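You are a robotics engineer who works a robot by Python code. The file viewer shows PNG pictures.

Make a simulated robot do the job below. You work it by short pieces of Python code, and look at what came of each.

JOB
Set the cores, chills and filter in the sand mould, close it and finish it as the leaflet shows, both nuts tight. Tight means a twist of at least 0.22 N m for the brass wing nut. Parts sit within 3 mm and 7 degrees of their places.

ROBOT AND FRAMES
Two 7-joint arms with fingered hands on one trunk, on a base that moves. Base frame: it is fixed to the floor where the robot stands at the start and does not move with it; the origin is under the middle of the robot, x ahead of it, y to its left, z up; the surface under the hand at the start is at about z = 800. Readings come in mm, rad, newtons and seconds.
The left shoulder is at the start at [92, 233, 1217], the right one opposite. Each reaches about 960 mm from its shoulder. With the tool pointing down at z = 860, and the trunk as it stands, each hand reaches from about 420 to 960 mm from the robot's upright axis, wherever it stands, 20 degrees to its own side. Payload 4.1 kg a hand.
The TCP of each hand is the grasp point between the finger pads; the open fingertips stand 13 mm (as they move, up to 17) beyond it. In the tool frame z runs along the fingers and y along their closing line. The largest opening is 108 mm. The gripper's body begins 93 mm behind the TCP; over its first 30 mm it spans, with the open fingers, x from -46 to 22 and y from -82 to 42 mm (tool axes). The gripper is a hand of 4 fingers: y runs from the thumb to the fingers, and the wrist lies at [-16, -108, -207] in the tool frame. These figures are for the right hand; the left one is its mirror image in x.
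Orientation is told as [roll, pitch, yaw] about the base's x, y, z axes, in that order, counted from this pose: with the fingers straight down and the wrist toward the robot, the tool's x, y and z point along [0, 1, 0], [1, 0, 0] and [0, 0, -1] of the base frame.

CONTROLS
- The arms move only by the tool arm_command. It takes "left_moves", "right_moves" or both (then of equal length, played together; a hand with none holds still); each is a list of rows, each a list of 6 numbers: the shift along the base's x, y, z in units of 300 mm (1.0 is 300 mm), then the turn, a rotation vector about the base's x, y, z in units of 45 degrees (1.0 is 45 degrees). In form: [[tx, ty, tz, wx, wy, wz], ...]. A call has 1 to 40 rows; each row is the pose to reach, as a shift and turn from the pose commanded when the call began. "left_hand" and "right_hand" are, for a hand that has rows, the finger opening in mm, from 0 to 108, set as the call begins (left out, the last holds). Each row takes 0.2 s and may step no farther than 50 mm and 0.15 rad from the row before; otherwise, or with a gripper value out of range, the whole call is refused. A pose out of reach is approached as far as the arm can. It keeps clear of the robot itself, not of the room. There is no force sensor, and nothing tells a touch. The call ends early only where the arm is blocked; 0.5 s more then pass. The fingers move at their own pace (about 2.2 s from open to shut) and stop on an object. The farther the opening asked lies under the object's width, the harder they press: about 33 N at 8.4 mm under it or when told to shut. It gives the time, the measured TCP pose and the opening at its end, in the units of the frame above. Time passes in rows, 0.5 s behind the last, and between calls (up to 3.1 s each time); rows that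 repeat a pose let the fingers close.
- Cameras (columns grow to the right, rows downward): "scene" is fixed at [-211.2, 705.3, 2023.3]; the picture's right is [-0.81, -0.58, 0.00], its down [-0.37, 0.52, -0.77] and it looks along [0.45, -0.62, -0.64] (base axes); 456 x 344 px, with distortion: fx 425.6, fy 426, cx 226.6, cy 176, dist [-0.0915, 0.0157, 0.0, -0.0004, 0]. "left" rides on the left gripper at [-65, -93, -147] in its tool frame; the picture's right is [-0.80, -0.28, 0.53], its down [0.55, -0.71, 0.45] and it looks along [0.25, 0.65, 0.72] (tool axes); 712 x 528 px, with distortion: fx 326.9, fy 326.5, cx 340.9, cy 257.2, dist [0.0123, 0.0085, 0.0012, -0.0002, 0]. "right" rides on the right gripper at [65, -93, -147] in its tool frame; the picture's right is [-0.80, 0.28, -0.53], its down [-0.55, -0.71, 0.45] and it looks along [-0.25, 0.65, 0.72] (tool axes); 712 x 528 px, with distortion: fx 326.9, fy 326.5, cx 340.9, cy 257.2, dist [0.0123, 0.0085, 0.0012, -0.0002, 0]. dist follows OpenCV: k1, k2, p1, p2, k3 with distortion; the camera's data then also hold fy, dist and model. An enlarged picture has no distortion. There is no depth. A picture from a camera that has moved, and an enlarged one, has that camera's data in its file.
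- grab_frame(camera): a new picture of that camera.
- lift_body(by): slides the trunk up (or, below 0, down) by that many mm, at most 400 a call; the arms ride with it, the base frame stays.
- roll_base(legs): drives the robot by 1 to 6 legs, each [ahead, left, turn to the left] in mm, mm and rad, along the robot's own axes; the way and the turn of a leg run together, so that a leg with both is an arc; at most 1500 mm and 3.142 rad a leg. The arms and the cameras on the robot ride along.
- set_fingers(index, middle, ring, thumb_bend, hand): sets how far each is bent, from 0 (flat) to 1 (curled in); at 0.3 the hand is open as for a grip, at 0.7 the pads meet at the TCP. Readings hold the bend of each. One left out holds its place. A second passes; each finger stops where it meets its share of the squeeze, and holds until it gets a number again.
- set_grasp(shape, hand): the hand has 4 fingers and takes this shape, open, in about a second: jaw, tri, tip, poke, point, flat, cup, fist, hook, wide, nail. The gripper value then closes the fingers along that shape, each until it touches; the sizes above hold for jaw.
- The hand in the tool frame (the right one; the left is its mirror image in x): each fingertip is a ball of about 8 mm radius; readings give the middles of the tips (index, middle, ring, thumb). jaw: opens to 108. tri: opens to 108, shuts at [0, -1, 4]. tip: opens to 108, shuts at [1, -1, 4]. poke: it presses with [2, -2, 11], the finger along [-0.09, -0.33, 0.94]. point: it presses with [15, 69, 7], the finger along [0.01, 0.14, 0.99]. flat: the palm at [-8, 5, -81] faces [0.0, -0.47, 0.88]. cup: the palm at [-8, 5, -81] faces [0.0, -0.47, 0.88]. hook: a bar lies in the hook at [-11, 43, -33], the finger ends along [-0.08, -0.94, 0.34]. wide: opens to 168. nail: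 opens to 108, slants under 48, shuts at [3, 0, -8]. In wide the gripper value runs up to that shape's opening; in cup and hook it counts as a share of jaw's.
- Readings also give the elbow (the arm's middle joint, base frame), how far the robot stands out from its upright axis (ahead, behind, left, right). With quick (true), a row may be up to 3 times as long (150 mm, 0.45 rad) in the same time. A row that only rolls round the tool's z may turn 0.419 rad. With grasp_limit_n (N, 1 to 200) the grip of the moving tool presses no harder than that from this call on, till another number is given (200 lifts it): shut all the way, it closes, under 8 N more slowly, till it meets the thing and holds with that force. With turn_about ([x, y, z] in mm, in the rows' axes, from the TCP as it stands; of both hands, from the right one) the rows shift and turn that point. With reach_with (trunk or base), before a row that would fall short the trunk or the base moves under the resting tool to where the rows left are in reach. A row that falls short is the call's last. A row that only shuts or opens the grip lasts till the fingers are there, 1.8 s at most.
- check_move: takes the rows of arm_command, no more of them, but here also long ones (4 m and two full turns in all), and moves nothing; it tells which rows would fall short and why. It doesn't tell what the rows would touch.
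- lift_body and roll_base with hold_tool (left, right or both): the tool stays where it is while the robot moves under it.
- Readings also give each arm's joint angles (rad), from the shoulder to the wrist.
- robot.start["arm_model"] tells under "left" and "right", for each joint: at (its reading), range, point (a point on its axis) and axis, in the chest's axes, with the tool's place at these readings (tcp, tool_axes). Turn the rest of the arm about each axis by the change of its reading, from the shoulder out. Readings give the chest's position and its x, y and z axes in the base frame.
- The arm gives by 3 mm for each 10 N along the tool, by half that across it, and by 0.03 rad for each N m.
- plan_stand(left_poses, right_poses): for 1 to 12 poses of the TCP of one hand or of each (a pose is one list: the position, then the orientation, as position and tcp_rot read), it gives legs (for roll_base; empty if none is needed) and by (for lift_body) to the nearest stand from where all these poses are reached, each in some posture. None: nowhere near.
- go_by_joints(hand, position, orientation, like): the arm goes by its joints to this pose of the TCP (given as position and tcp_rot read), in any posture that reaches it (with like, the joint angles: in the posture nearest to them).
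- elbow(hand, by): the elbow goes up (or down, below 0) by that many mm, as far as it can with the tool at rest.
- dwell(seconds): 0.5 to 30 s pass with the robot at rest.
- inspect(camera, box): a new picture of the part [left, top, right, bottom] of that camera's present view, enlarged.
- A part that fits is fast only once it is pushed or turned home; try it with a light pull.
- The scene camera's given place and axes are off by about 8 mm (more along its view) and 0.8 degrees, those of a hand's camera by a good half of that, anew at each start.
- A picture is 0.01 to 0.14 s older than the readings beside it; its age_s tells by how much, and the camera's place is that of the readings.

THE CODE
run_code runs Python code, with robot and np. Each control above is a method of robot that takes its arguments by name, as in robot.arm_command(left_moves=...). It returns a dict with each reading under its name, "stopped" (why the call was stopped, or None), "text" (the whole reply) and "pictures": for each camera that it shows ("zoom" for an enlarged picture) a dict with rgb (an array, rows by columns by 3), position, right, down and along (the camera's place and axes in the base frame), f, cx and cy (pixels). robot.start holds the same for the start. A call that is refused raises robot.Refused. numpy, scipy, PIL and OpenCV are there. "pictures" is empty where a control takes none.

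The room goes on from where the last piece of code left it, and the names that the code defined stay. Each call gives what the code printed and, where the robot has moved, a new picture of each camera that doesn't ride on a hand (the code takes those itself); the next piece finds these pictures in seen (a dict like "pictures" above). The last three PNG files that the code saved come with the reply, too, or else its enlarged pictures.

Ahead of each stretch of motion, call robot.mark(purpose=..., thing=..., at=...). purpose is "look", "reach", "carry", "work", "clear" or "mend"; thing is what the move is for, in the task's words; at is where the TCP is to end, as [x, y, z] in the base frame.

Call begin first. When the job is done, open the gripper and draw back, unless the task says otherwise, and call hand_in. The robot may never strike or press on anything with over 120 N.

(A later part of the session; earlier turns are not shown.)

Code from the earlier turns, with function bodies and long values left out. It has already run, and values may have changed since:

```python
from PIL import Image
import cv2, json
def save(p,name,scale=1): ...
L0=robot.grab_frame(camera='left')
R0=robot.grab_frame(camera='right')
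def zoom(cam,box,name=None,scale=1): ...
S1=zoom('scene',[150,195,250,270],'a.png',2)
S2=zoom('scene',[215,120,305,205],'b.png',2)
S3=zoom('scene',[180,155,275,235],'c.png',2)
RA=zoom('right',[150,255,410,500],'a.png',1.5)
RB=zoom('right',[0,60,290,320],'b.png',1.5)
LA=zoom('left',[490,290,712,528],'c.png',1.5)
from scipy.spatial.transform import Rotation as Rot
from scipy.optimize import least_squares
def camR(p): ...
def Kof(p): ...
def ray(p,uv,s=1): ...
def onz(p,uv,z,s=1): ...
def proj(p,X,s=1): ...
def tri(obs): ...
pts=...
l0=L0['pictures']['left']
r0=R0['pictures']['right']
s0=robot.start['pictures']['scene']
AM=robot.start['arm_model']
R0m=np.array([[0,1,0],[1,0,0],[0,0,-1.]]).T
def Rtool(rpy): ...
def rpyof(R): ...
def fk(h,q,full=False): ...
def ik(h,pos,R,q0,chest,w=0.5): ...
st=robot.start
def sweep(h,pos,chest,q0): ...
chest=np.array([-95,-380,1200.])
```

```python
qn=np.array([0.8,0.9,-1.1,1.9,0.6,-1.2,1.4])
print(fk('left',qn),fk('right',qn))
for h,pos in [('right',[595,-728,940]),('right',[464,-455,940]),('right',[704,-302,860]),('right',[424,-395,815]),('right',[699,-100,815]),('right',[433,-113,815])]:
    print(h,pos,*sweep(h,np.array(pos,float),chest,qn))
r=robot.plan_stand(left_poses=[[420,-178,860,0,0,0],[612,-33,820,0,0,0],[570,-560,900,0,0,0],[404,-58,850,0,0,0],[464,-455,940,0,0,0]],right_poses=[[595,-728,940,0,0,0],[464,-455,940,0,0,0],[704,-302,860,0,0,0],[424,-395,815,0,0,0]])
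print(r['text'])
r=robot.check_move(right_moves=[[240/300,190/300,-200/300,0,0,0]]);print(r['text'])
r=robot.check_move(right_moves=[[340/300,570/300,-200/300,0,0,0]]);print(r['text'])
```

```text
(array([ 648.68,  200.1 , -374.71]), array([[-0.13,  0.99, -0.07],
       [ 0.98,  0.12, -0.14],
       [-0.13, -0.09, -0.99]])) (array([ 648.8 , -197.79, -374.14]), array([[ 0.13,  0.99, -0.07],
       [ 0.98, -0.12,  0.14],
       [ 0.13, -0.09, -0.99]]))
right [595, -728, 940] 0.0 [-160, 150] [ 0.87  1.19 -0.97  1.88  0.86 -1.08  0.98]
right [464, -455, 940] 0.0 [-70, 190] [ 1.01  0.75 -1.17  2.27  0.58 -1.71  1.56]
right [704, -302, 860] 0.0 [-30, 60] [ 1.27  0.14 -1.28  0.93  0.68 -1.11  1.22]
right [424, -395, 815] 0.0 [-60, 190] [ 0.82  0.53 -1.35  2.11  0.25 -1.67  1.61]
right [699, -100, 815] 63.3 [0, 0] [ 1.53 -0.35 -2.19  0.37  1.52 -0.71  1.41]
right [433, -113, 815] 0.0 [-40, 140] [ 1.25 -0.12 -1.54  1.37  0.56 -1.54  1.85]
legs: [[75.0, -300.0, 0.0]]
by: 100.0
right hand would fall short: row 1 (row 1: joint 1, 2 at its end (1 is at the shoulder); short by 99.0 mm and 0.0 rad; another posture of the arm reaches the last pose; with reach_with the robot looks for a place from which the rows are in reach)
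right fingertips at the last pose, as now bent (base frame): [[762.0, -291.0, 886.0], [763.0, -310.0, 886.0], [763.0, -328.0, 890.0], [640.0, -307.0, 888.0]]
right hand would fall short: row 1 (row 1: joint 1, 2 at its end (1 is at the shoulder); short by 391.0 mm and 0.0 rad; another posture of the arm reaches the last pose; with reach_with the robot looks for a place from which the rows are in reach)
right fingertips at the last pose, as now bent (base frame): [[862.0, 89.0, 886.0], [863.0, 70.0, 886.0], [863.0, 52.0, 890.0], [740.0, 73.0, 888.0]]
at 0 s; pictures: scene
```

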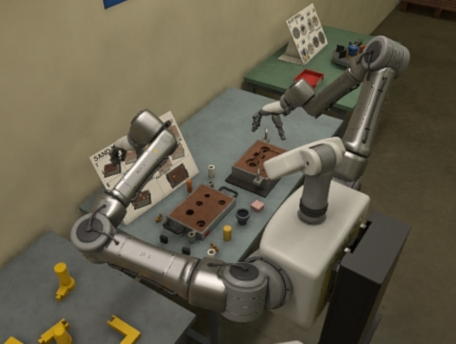

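```python
import time, pickle
t0=time.time()
def mosaic(cam,box,nx,ny,zf=None):
    """stitch enlarged tiles into one undistorted picture"""
    l,t,r,b=box; tiles=[]
    w=(r-l)/nx;h=(b-t)/ny
    W,H=(456,344) if cam=='scene' else (712,528)
    for j in range(ny):
        for i in range(nx):
            m=0.06
            bx=[max(0,l+(i-m)*w),max(0,t+(j-m)*h),min(W,l+(i+1+m)*w),min(H,t+(j+1+m)*h)]
            res=robot.inspect(camera=cam,box=[int(round(x)) for x in bx]); tiles.append(res['pictures']['zoom'])
    f=zf or float(np.median([p['f'] for p in tiles]))
    ex=np.array([[-p['cx']/p['f'],-p['cy']/p['f'],(p['rgb'].shape[1]-1-p['cx'])/p['f'],(p['rgb'].shape[0]-1-p['cy'])/p['f']] for p in tiles])
    x0,y0=ex[:,0].min(),ex[:,1].min();x1,y1=ex[:,2].max(),ex[:,3].max()
    Wo,Ho=int((x1-x0)*f)+1,int((y1-y0)*f)+1
    acc=np.zeros((Ho,Wo,3),np.float32);ws=np.zeros((Ho,Wo),np.float32)
    for p in tiles:
        s=f/p['f'];A=np.array([[s,0,-p['cx']*s-x0*f],[0,s,-p['cy']*s-y0*f]])
        hh,ww=p['rgb'].shape[:2]
        wt=np.minimum.outer(np.minimum(np.arange(hh),np.arange(hh)[::-1]),np.minimum(np.arange(ww),np.arange(ww)[::-1])).clip(0,30).astype(np.float32)+1e-3
        im=cv2.warpAffine(p['rgb'].astype(np.float32),A,(Wo,Ho),flags=cv2.INTER_CUBIC,borderMode=cv2.BORDER_REPLICATE);wt=cv2.warpAffine(wt,A,(Wo,Ho))
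        acc+=im*wt[...,None];ws+=wt
    out={k:tiles[0][k] for k in ('position','right','down','along')}
    out.update(rgb=(acc/np.maximum(ws,1e-6)[...,None]).clip(0,255).astype(np.uint8),f=f,cx=-x0*f,cy=-y0*f,cam=cam)
    return out
V={}
V['s0']=mosaic('scene',[140,120,300,270],2,3)
V['r0']=mosaic('right',[0,60,420,528],3,4)
V['l0']=mosaic('left',[430,200,712,528],2,3)
for k,v in V.items():
    print(k,v['rgb'].shape,v['f']); save(v,k+'.png')
V['r0']['state']=st;V['l0']['state']=st
print(time.time()-t0)
print(robot.inspect(camera='scene',box=[100,100,200,200]).keys())
```

```text
s0 (854, 864, 3) 2145.4
r0 (1899, 1809, 3) 1318.6
l0 (1433, 1249, 3) 1415.5500000000002
31.91974139213562
dict_keys(['stopped', 'text', '3.44 times; it has an f, cx and cy of its own', 'pictures'])
at 0 s; pictures: s0.png, r0.png, l0.png
```

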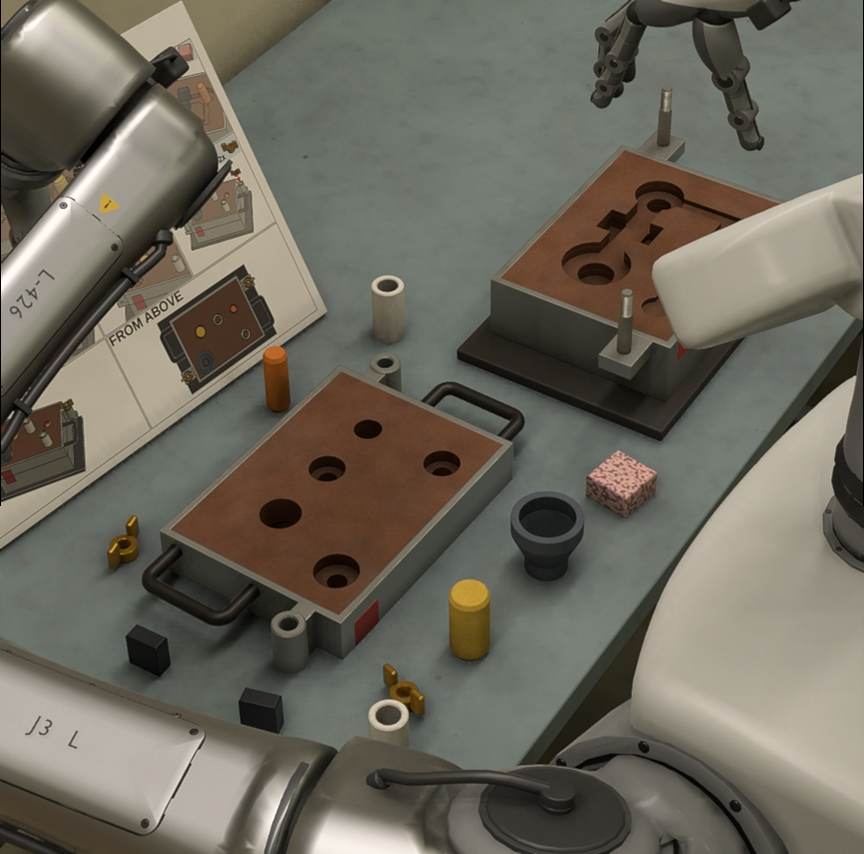

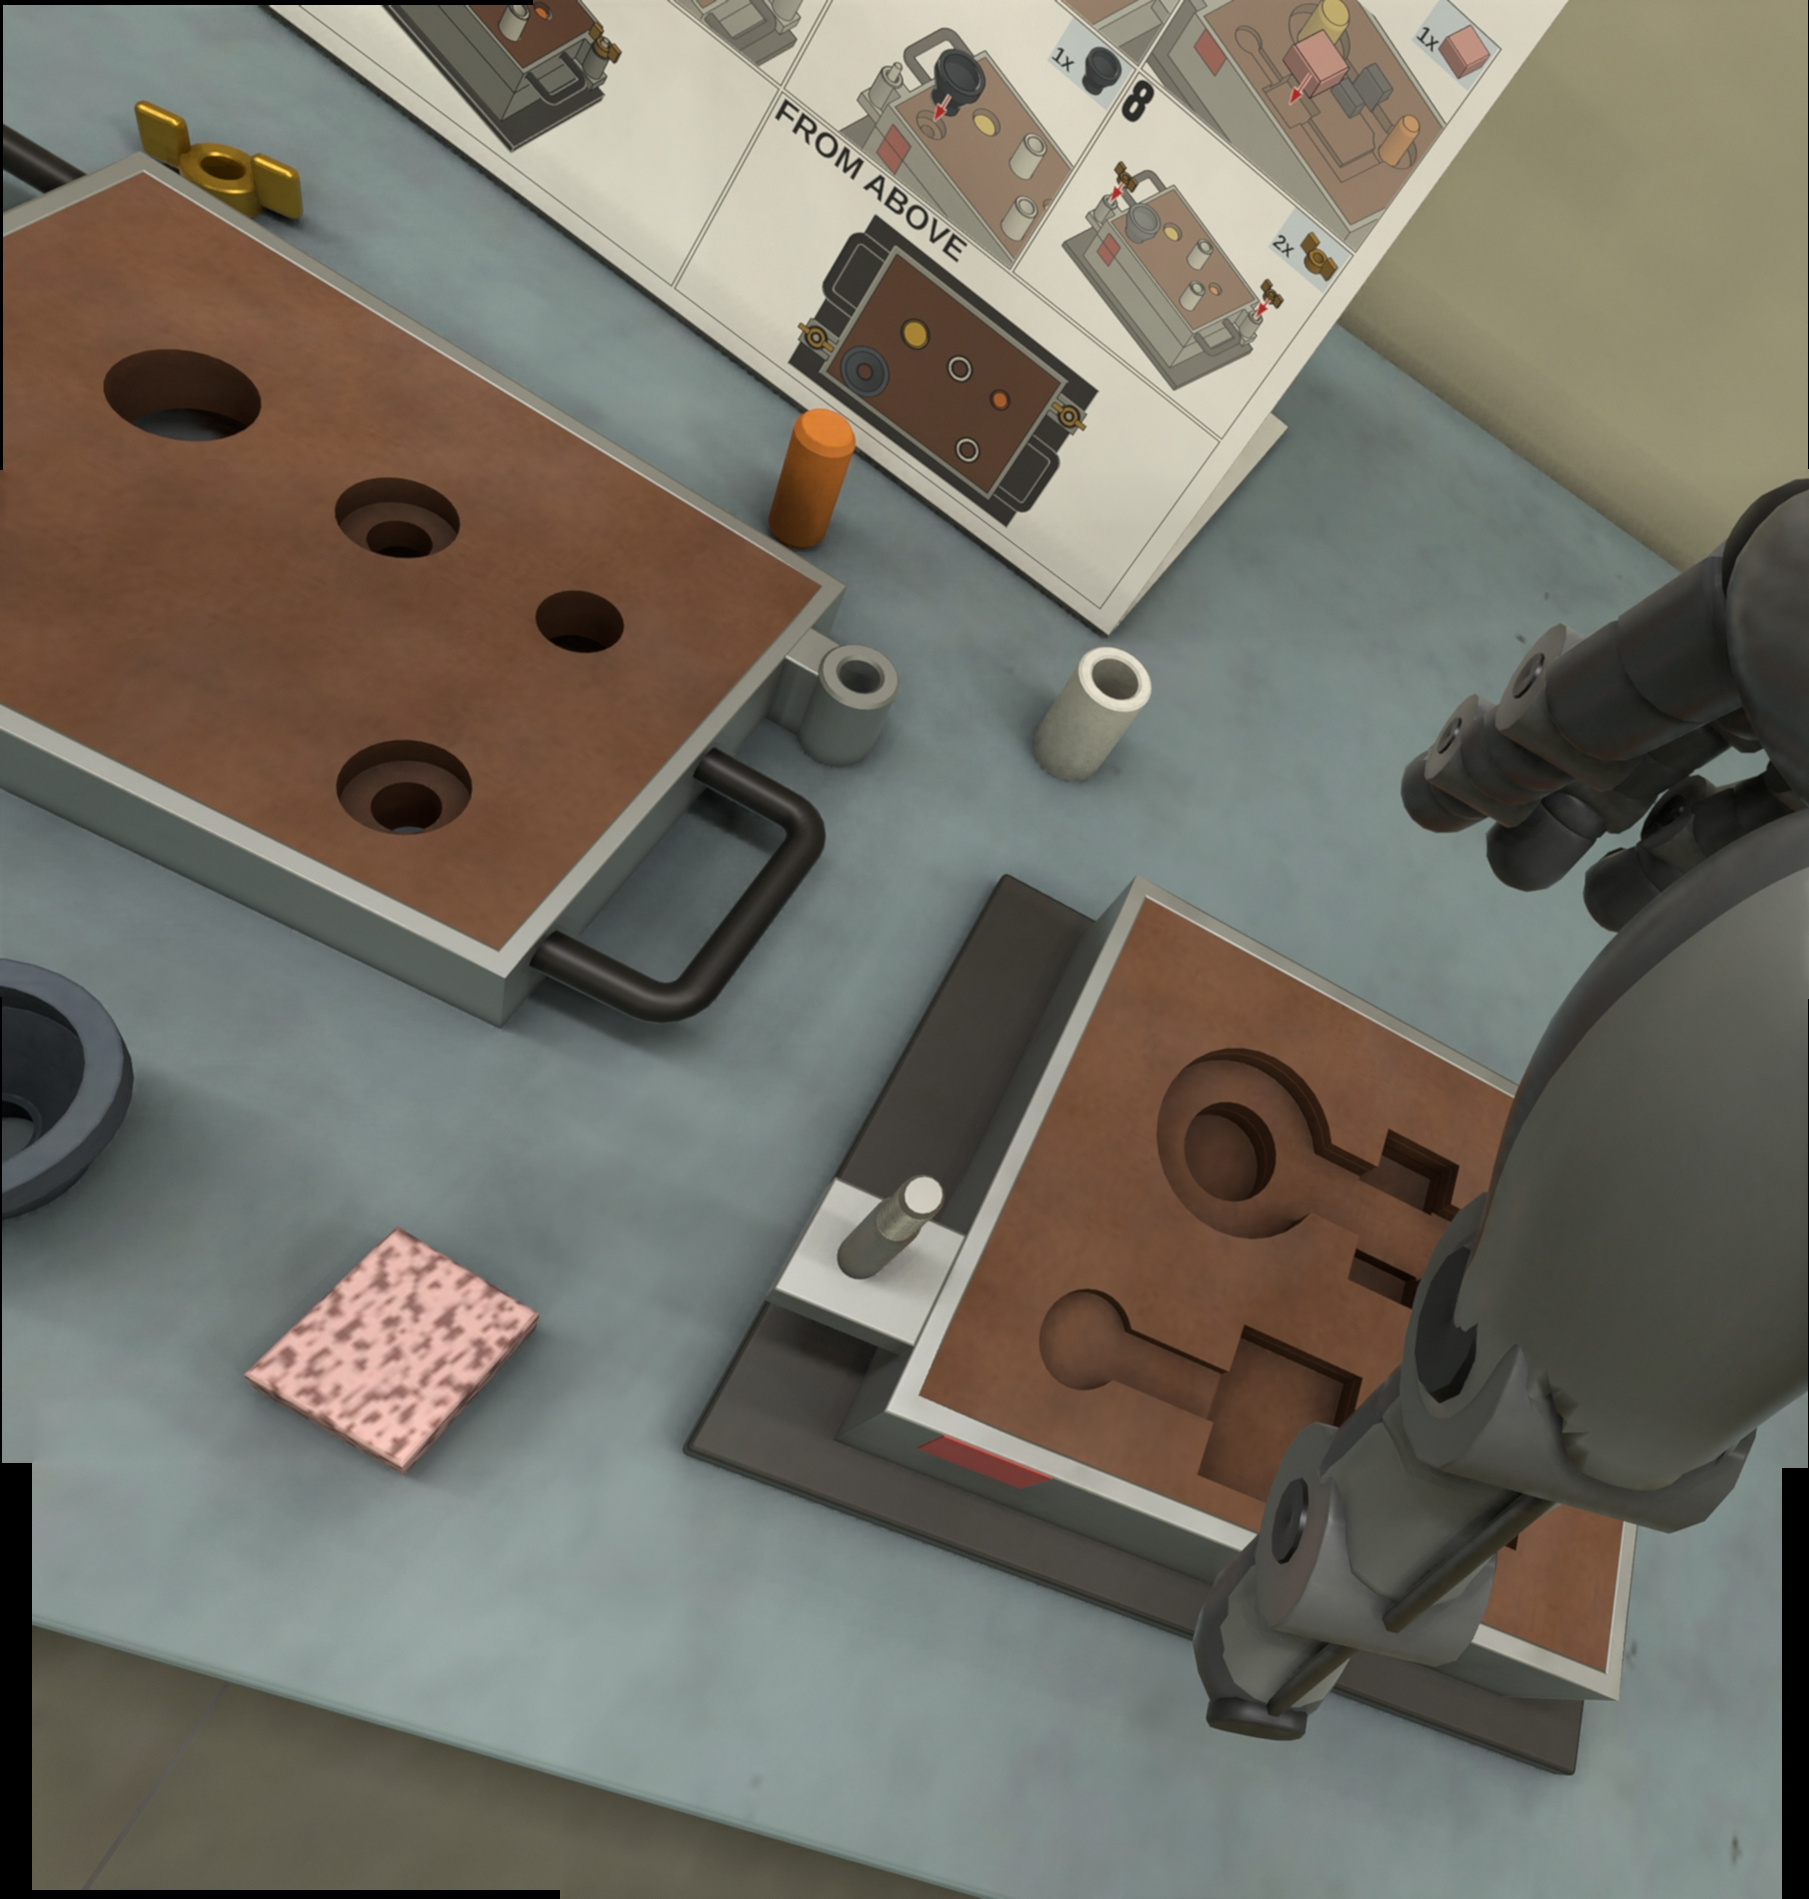

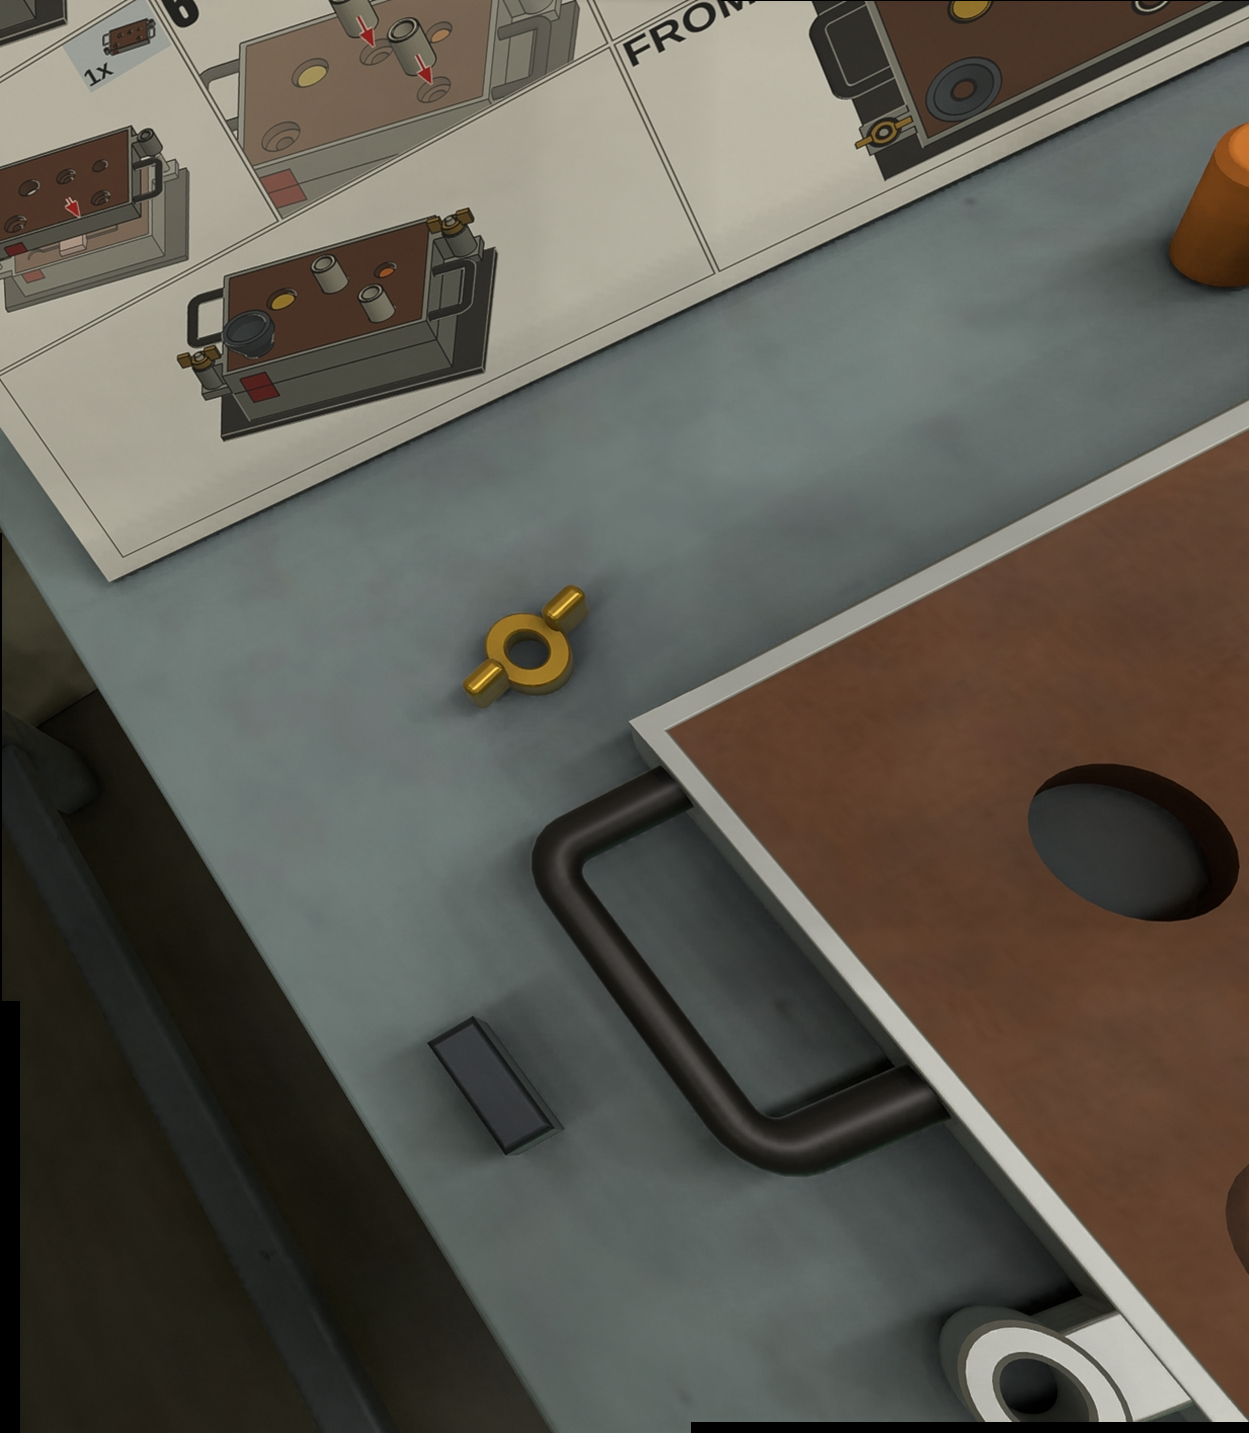

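```python
robot.mark(purpose='reach',thing='cores',at=[624,-378,1149])
st=robot.roll_base(legs=[[-50,-380,0]])
print(st['text'])
a=robot.grab_frame(camera='left')['pictures']['left'];b=robot.grab_frame(camera='right')['pictures']['right']
Image.fromarray(np.hstack([a['rgb'],b['rgb']])).save('a.png')
```

```text
clock: 3.2
left_position: [622.3, -378.4, 1150.3]
left_tcp_rot: [0.002, 0.003, -0.005]
left_gripper_width: 107.7
left_shape: jaw
left_bend: [0.3, 0.3, 0.3, 0.3]
left_fingertips: [[-8.4, 61.5, 4.4], [10.4, 60.9, 4.1], [27.8, 62.0, -0.1], [6.4, -60.7, 1.7]]
left_joint angles: [1.475, 0.595, -0.962, 1.826, 0.983, -1.772, 1.361]
left_elbow: [418.0, -62.6, 1223.2]
right_position: [407.6, -871.8, 1089.6]
right_tcp_rot: [0.002, 0.001, -0.006]
right_gripper_width: 107.8
right_shape: jaw
right_bend: [0.3, 0.3, 0.3, 0.3]
right_fingertips: [[9.1, 61.4, 3.8], [-9.9, 61.8, 3.7], [-27.4, 62.3, -0.1], [-7.0, -61.0, 1.9]]
right_joint angles: [0.045, 2.562, -0.723, 2.285, 0.67, 0.052, 1.592]
right_elbow: [31.7, -843.8, 1506.4]
trunk travel left (down, up): [-705.0, 235.0]
robot x, y, heading: [-53.3, -377.5, -0.003]
stands out: [756.0, 289.0, 387.0, 566.0]
chest position: [-46.7, -380.3, 1198.1]
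chest axes: [[1.0, -0.0059, -0.0034], [0.0059, 1.0, 0.0012], [0.0034, -0.0012, 1.0]]
at 3 s; pictures: scene, a.png
```

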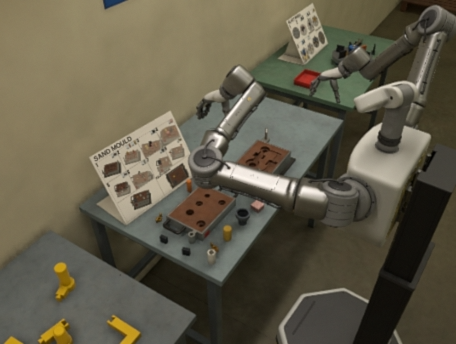

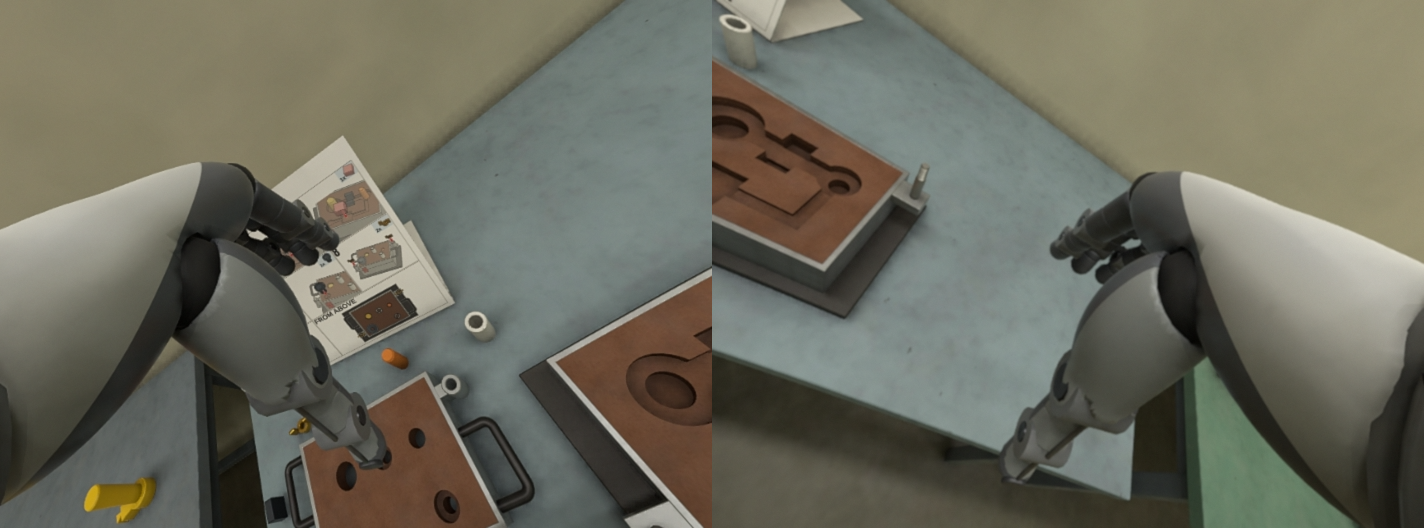

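```python
V['s1']=mosaic('scene',[150,120,310,275],2,3)
V['r1']=mosaic('right',[0,0,240,330],2,3)
V['l1']=mosaic('left',[260,260,712,528],3,2)
for k in ('s1','r1','l1'):
    v=V[k];v['state']=st;print(k,v['rgb'].shape,v['f']); save(v,k+'.png')
```

```text
s1 (869, 863, 3) 2143.4
r1 (1430, 1196, 3) 1396.6999999999998
l1 (994, 1715, 3) 1192.1
at 3 s; pictures: s1.png, r1.png, l1.png
```

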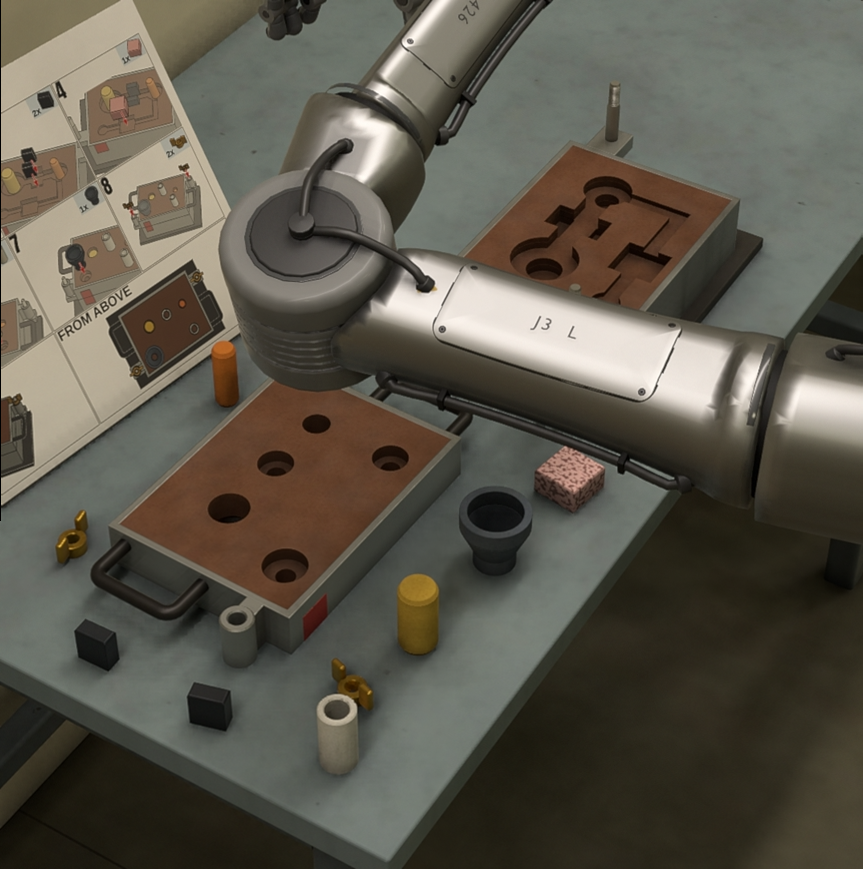

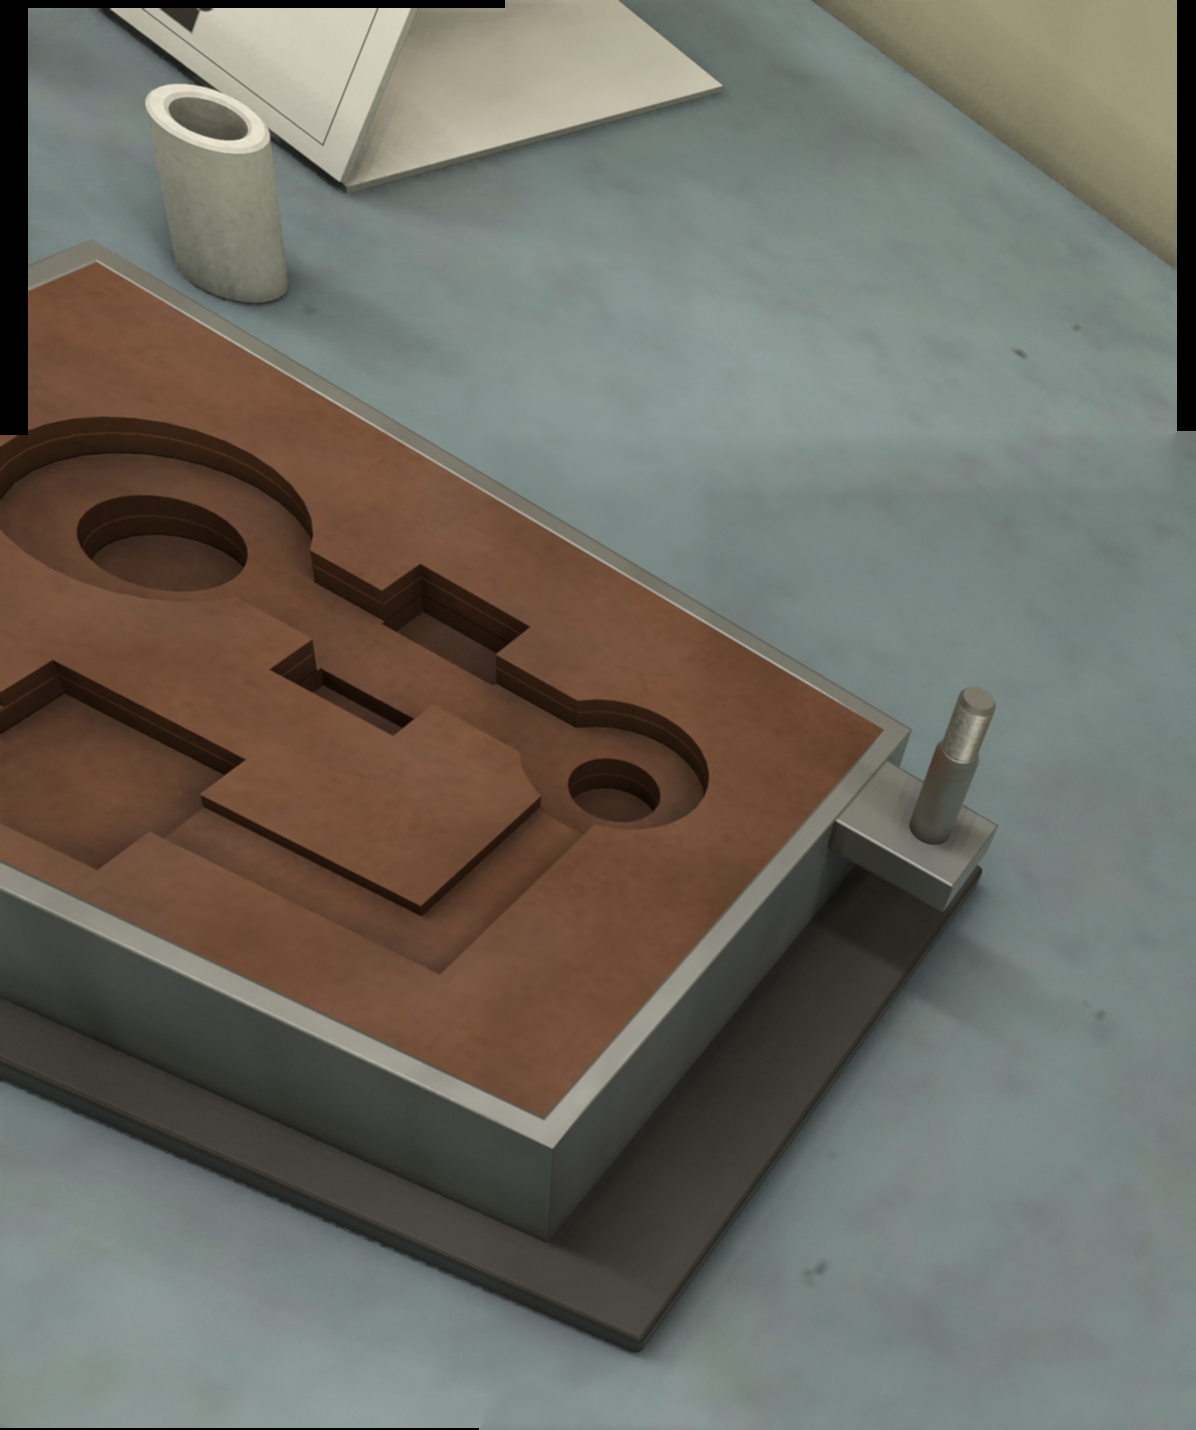

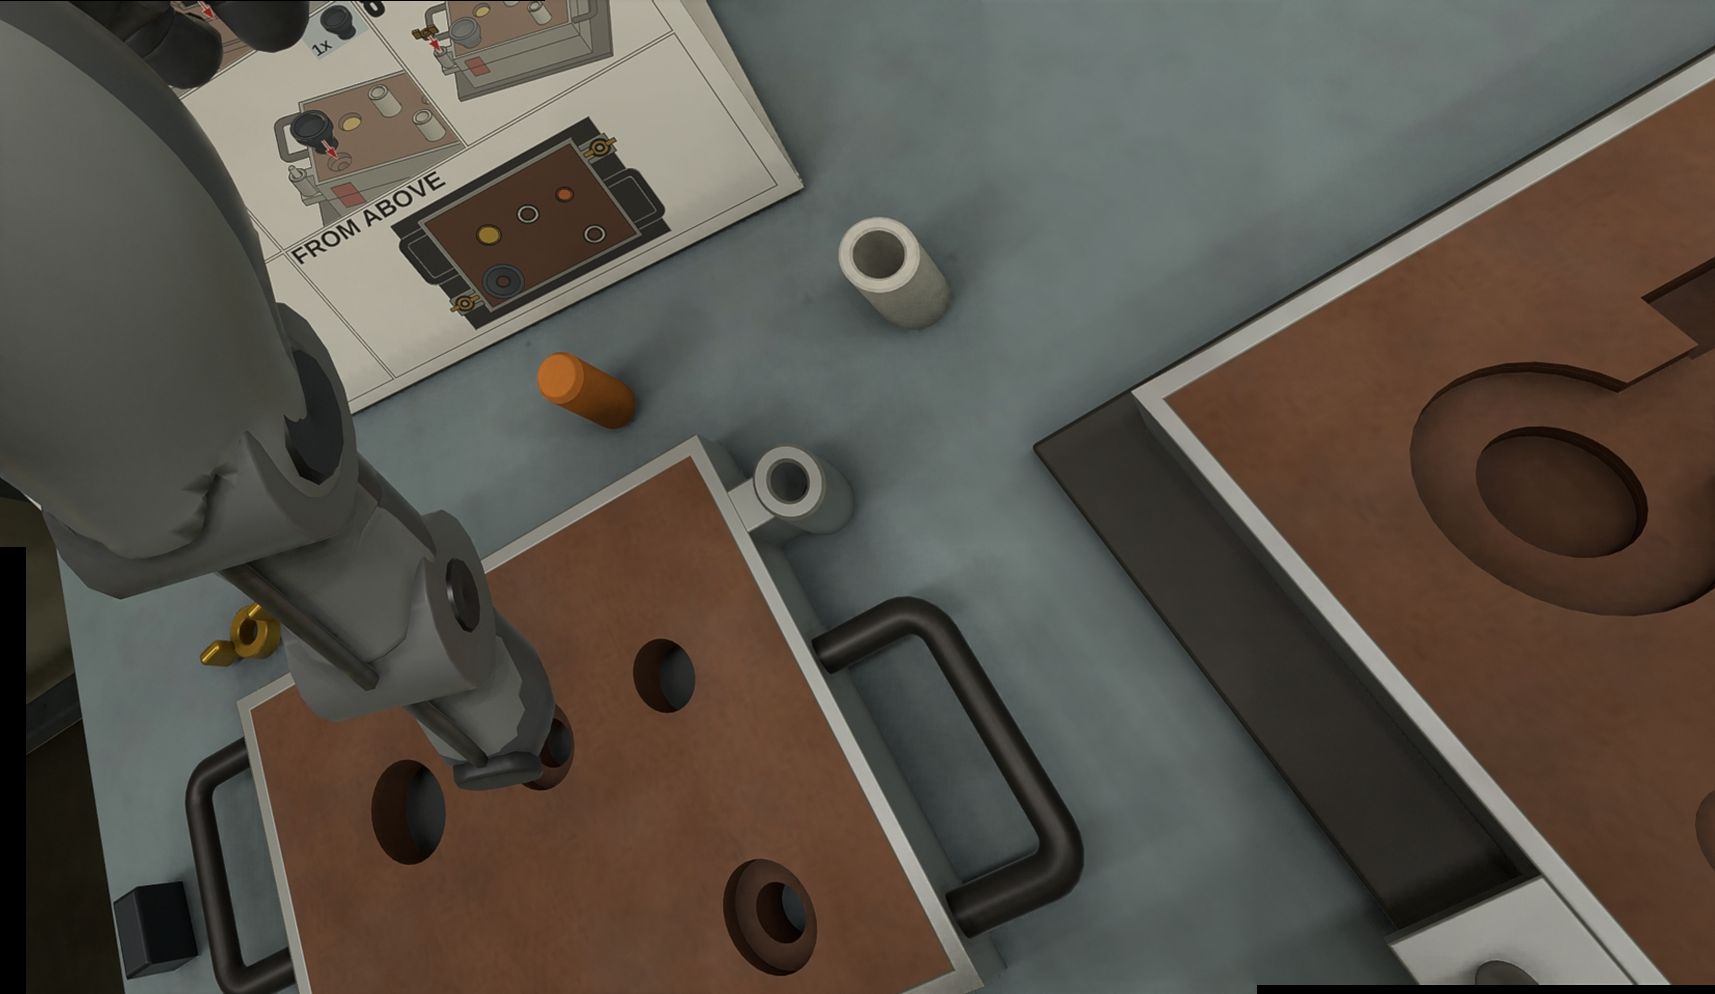

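```python
for k,h in (('l0','left'),('l1','left'),('r0','right'),('r1','right')):
    v=V[k];s=v['state'];R=Rtool(s[h+'_tcp_rot'])
    print(k,R.T@(v['position']-np.array(s[h+'_position'])),Rot.from_matrix(R.T@camR(v)).as_rotvec()*1000)
lib=r'''
P={};SIG={};P0={}
def par(name,val,sig=1e3):
    P[name]=float(val);P0[name]=float(val);SIG[name]=sig
def pars(prefix,**kw):
    for k,v in kw.items():
        if isinstance(v,tuple): par(prefix+k,*v)
        else: par(prefix+k,v)
def addcam(name,st_,sr):
    for a in 'xyz': par(name+'.t'+a,0,st_);par(name+'.r'+a,0,sr)
def rv(v):
    return cv2.Rodrigues(np.asarray(v,float))[0]
def six(P,n): return np.array([P[n+'.t'+a] for a in 'xyz']),np.array([P[n+'.r'+a] for a in 'xyz'])*1e-3
def regview(k,v):
    V[k]=v;v['name']=k;v['R']=camR(v);v['position']=np.array(v['position'],float)
    if v['cam']!='scene' and 'v'+k+'.tx' not in P: addcam('v'+k,0.5,1.2)
def pose(P,k):
    v=V[k];t,r=six(P,v['cam']);o=v['position']+v['R']@t;R=v['R']@rv(r)
    if v['cam']!='scene':
        t,r=six(P,'v'+k);o=o+t;R=rv(r)@R
    return o,R
def pr(P,k,X,ps=None):
    o,R=ps or pose(P,k);v=V[k];c=(np.atleast_2d(X)-o)@R
    return np.stack([v['f']*c[:,0]/c[:,2]+v['cx'],v['f']*c[:,1]/c[:,2]+v['cy']],1)
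def rayv(k,uv):
    o,R=pose(P,k);v=V[k];d=R@np.array([(uv[0]-v['cx'])/v['f'],(uv[1]-v['cy'])/v['f'],1]);return o,d/np.linalg.norm(d)
def atz(k,uv,z):
    o,d=rayv(k,uv);return o+d*(z-o[2])/d[2]
def triv(obs):
    A=np.zeros((3,3));b=np.zeros(3);rs=[]
    for k,uv in obs:
        o,d=rayv(k,uv);M=np.eye(3)-np.outer(d,d);A+=M;b+=M@o;rs.append((o,M))
    X=np.linalg.solve(A,b); return X,[round(float(np.linalg.norm(M@(X-o))),2) for o,M in rs]
def frame(P,n):
    R=rv([P.get(n+'.roll',0)*np.pi/180,P.get(n+'.pitch',0)*np.pi/180,0])@rv([0,0,P.get(n+'.yaw',0)*np.pi/180])
    return np.array([P[n+'.x'],P[n+'.y'],P[n+'.z']]),R
def W_(P,n,X):
    o,R=frame(P,n);return np.asarray(X,float)@R.T+o
def loc(n,X):
    o,R=frame(P,n);return (np.asarray(X,float)-o)@R
class Rec(dict):
    def __init__(s,d): dict.__init__(s,d);s.used=set()
    def __getitem__(s,k): s.used.add(k);return dict.__getitem__(s,k)
    def get(s,k,d=None):
        if k in s: return s[k]
        return d
F={}
OBS={}
def resid(P,key,ob):
    k,fn=key;ps=pose(P,k)
    uv=pr(P,k,F[fn](P,ob['t'],ps[0]),ps)
    if ob.get('n') is None: return ((uv-ob['uv'])/ob['s']).ravel()
    return ((uv-ob['uv'])*ob['n']).sum(1)/ob['s']
def solve(free=None,keys=None,it=6,verbose=True,c=1.5):
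    keys=list(OBS) if keys is None else [k for k in keys if k in OBS];deps={}
    for key in keys:
        r=Rec(P);resid(r,key,OBS[key]);deps[key]=r.used
    names=sorted(set().union(*deps.values()))
    if free is not None: names=[n for n in names if free(n)]
    names=[n for n in names if SIG[n]>0];ix={n:i for i,n in enumerate(names)}
    for _ in range(it):
        H=np.diag([1/SIG[n]**2 for n in names]);g=np.array([(P[n]-P0[n])/SIG[n]**2 for n in names]);allr=[]
        for key in keys:
            ob=OBS[key];r=resid(P,key,ob);allr.append(r);d=[n for n in deps[key] if n in ix]
            if not d: continue
            J=np.zeros((len(r),len(d)))
            for j,n in enumerate(d):
                x=P[n];P[n]=x+1e-3;J[:,j]=(resid(P,key,ob)-r)/1e-3;P[n]=x
            w=(1/(1+(r/c)**2) if (ob.get('n') is not None or _>=it//2) else np.ones(len(r)))*ob.get('w',1)
            ii=[ix[n] for n in d];H[np.ix_(ii,ii)]+=J.T@(J*w[:,None]);g[ii]+=J.T@(w*r)
        dx=-np.linalg.solve(H,g)
        for n in names:P[n]+=dx[ix[n]]
    C=np.linalg.inv(H);global SD
    SD=dict(globals().get('SD',{}));SD.update({n:np.sqrt(C[i,i]) for n,i in ix.items()})
    allr=np.concatenate(allr)
    if verbose: print('n',len(allr),'median |r|',round(float(np.median(np.abs(allr))),3),'90%',round(float(np.percentile(np.abs(allr),90)),2))
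def show(*pre):
    for p in pre: print(p,'  '.join('%s %.2f(%.2f)'%(n[len(p):],P[n],SD.get(n,-1)) for n in P if n.startswith(p)))
def click(k,fn,uv,s=1.5): OBS[(k,fn)]=dict(t=np.zeros(1),uv=np.array([uv],float),n=None,s=s)
'''
exec(lib)
addcam('scene',8,14);addcam('left',4,8);addcam('right',4,8)
for k in list(V): regview(k,V[k])
pars('D.',x=515,y=-590,z=885,yaw=-3);pars('C.',x=580,y=-225,z=845,yaw=-2)
pars('m.',W=85,L=115,w=80,l=110,pinx=55,piny=135,pinh=60,ch=36,pw=98,pl=145,pz=-65)
def pt(name,fr,fn): F[name]=lambda P,t,o:W_(P,fr,np.atleast_2d(fn(P)))
for fr in 'DC':
    for cn,(sx,sy) in dict(FL=(1,1),FR=(1,-1),NR=(-1,-1),NL=(-1,1)).items():
        pt(fr+'o'+cn,fr,lambda P,sx=sx,sy=sy:[sx*P['m.W'],sy*P['m.L'],0])
        pt(fr+'s'+cn,fr,lambda P,sx=sx,sy=sy:[sx*P['m.w'],sy*P['m.l'],0])
        if fr=='D': pt('Dp'+cn,fr,lambda P,sx=sx,sy=sy:[sx*P['m.pw'],sy*P['m.pl'],P['m.pz']])
pt('CbNR','C',lambda P:[-P['m.W'],-P['m.L'],-P['m.ch']]);pt('CbNL','C',lambda P:[-P['m.W'],P['m.L'],-P['m.ch']])
pt('pinLc','D',lambda P:[-P['m.pinx'],P['m.piny'],P['m.pinh']]);pt('pinRc','D',lambda P:[P['m.pinx'],-P['m.piny'],P['m.pinh']])
pt('bushLc','C',lambda P:[-P['m.pinx'],P['m.piny'],0]);pt('bushRc','C',lambda P:[P['m.pinx'],-P['m.piny'],0])
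for n,(x,y) in dict(hy=(20,50),h1=(20,-10),ho=(20,-65),h2=(-50,-65),hc=(-50,80)).items():
    pars(n+'.',x=x,y=y);pt(n+'c','C',lambda P,n=n:[P[n+'.x'],P[n+'.y'],0])
for n,(x,y,a,b) in dict(k1=(40,-10,7,15),k2=(0,-10,7,15),kf=(-50,0,21,21)).items():
    pars(n+'.',x=x,y=y,a=(a,3),b=(b,3))
    for cn,(sx,sy) in dict(FL=(1,1),FR=(1,-1),NR=(-1,-1),NL=(-1,1)).items():
        pt(n+cn,'D',lambda P,n=n,sx=sx,sy=sy:[P[n+'.x']+sx*P[n+'.a'],P[n+'.y']+sy*P[n+'.b'],0])
def freept(n,X):
    pars(n+'.',x=X[0],y=X[1],z=X[2]);F[n+'c']=lambda P,t,o:np.array([[P[n+'.x'],P[n+'.y'],P[n+'.z']]])
freept('lfBR',[760,-410,815]);freept('lfD',[775,-210,815]);freept('sl1',[683,-429,865]);freept('or',[704,-302,868]);freept('n1',[699,-100,815])
cl={'r0':dict(CoFL=(140,152),CoFR=(845,587),CoNR=(505,977),CsFL=(144,171),CsFR=(822,586),CsNR=(498,950),CbNR=(501,1027),DoFL=(1138,877),DoNL=(886,1411),DoNR=(1618,1699),DsFL=(1146,897),DsNL=(919,1394),DsNR=(1605,1672),DpFL=(1005,875),DpNL=(685,1449),DpNR=(1573,1770),k1FL=(1389,1129),k1FR=(1459,1166),k2NL=(1348,1280),kfFL=(1244,1325),kfFR=(1362,1378),kfNL=(1198,1474),pinLc=(923,1194),lfBRc=(1100,608),lfDc=(674,287),sl1c=(1115,679),bushRc=(860,677),orc=(826,428),hyc=(182,395),h1c=(397,517),hoc=(580,621),h2c=(404,787),n1c=(222,167)),
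'l0':dict(CoFL=(629,721),CsFL=(666,731),hyc=(1132,841),lfDc=(717,272),n1c=(527,649)),
'r1':dict(DoFL=(91,240),DoFR=(911,730),DoNR=(553,1148),DsFL=(96,262),DsFR=(883,731),DsNR=(544,1119),DpNR=(640,1340),k1FL=(420,564),k1FR=(529,627),k2NL=(270,669),k2NR=(393,735),kfFL=(53,660),kfFR=(245,759),kfNR=(97,869),pinRc=(977,700),sl1c=(208,118),lfBRc=(323,144)),
'l1':dict(CoFL=(237,703),CoFR=(697,435),CoNR=(984,986),CsFL=(250,711),CsFR=(691,456),CsNR=(954,969),DoFL=(1131,392),DsFL=(1163,399),DpFL=(1034,447),k1FL=(1641,298),sl1c=(879,254),bushRc=(788,481),orc=(557,378),hyc=(408,811),hoc=(664,676),h2c=(770,916),lfBRc=(777,184),lfDc=(394,378)),
's0':dict(CoFL=(161,532),CoFR=(341,367),CoNR=(513,444),CoNL=(341,623),CbNL=(343,658),DoFL=(491,279),DoFR=(624,146),DpFL=(458,352),DpNL=(661,433),pinLc=(627,292),pinRc=(666,91),sl1c=(388,285),hyc=(281,513),h1c=(327,468),hoc=(368,429),h2c=(442,463),hcc=(336,571),bushLc=(289,623),bushRc=(385,363),orc=(275,353),n1c=(124,543)),
's1':dict(DoFR=(572,142),DoNR=(740,200))}
for k,d in cl.items():
    for fn,uv in d.items(): click(k,fn,uv)
solve(it=8)
show('scene.','left.','right.','vl0.','vl1.','vr0.','vr1.','D.','C.','m.','hy.','h1.','ho.','h2.','hc.','k1.','k2.','kf.','sl1.','or.','n1.')
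print([(k,np.round(resid(P,k,o)*1.5,1)) for k,o in OBS.items() if np.abs(resid(P,k,o)).max()>1.5])
```

```text
l0 [ -65.8   -91.85 -147.84] [ -597.17  -841.3  -2468.46]
l1 [ -66.06  -92.01 -146.96] [ -596.43  -840.65 -2466.13]
r0 [  64.35  -92.25 -146.94] [-594.82  839.29 2466.62]
r1 [  65.44  -92.64 -147.28] [-597.43  839.17 2465.07]
n 192 median |r| 0.267 90% 0.77
scene. tx 0.41(5.62)  rx -2.58(3.05)  ty 2.99(5.57)  ry -5.46(3.17)  tz 10.57(4.53)  rz 1.88(2.71)
left. tx 0.47(2.83)  rx -7.40(3.56)  ty 2.01(2.86)  ry -10.28(2.84)  tz -1.73(2.80)  rz 0.39(2.59)
right. tx 0.93(2.81)  rx 5.26(2.08)  ty -2.87(2.85)  ry 0.92(2.21)  tz -0.57(2.80)  rz 7.47(1.72)
vl0. tx -0.01(0.47)  rx 0.55(1.10)  ty 0.20(0.47)  ry -0.02(1.09)  tz -0.08(0.49)  rz 0.02(1.17)
vl1. tx -0.03(0.46)  rx -0.33(1.09)  ty -0.19(0.47)  ry 0.03(1.09)  tz 0.08(0.49)  rz 0.17(1.16)
vr0. tx 0.12(0.46)  rx -0.09(1.07)  ty -0.02(0.46)  ry -0.47(1.06)  tz -0.02(0.46)  rz 0.12(0.98)
vr1. tx -0.09(0.46)  rx 0.22(1.07)  ty 0.04(0.47)  ry 0.32(1.06)  tz 0.06(0.46)  rz -0.19(0.99)
D. x 538.69(3.01)  y -588.46(2.83)  z 872.67(2.93)  yaw 3.82(0.11)
C. x 586.36(3.04)  y -220.53(2.82)  z 840.73(2.92)  yaw 1.89(0.11)
m. W 85.74(0.22)  L 115.79(0.23)  w 80.06(0.21)  l 110.10(0.22)  pinx 55.26(0.32)  piny 137.84(0.33)  pinh 60.24(0.60)  ch 38.71(1.11)  pw 99.01(0.30)  pl 149.21(0.36)  pz -61.47(0.60)
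hy. x 19.71(0.29)  y 49.89(0.30)
h1. x 19.98(0.50)  y -9.63(0.41)
ho. x 20.05(0.36)  y -64.85(0.37)
h2. x -52.09(0.32)  y -64.89(0.35)
hc. x -52.13(1.40)  y 75.94(1.48)
k1. x 38.89(3.01)  y -9.97(0.23)  a 7.00(3.00)  b 14.48(0.20)
k2. x 0.98(3.02)  y -9.93(0.25)  a 7.00(3.00)  b 14.50(0.21)
kf. x -52.00(0.23)  y 12.10(0.20)  a 20.52(0.16)  b 20.49(0.15)
sl1. x 696.36(3.15)  y -426.75(2.86)  z 855.21(3.05)
or. x 713.97(3.20)  y -297.04(2.88)  z 860.50(3.19)
n1. x 702.39(3.17)  y -94.09(2.90)  z 812.55(3.04)
[(('r0', 'DpNL'), array([ 3.2, -2.3])), (('r0', 'DpNR'), array([-0.3,  2.9])), (('r0', 'pinLc'), array([0.6, 3.1]))]
at 3 s; pictures: none, as the robot has not moved
```

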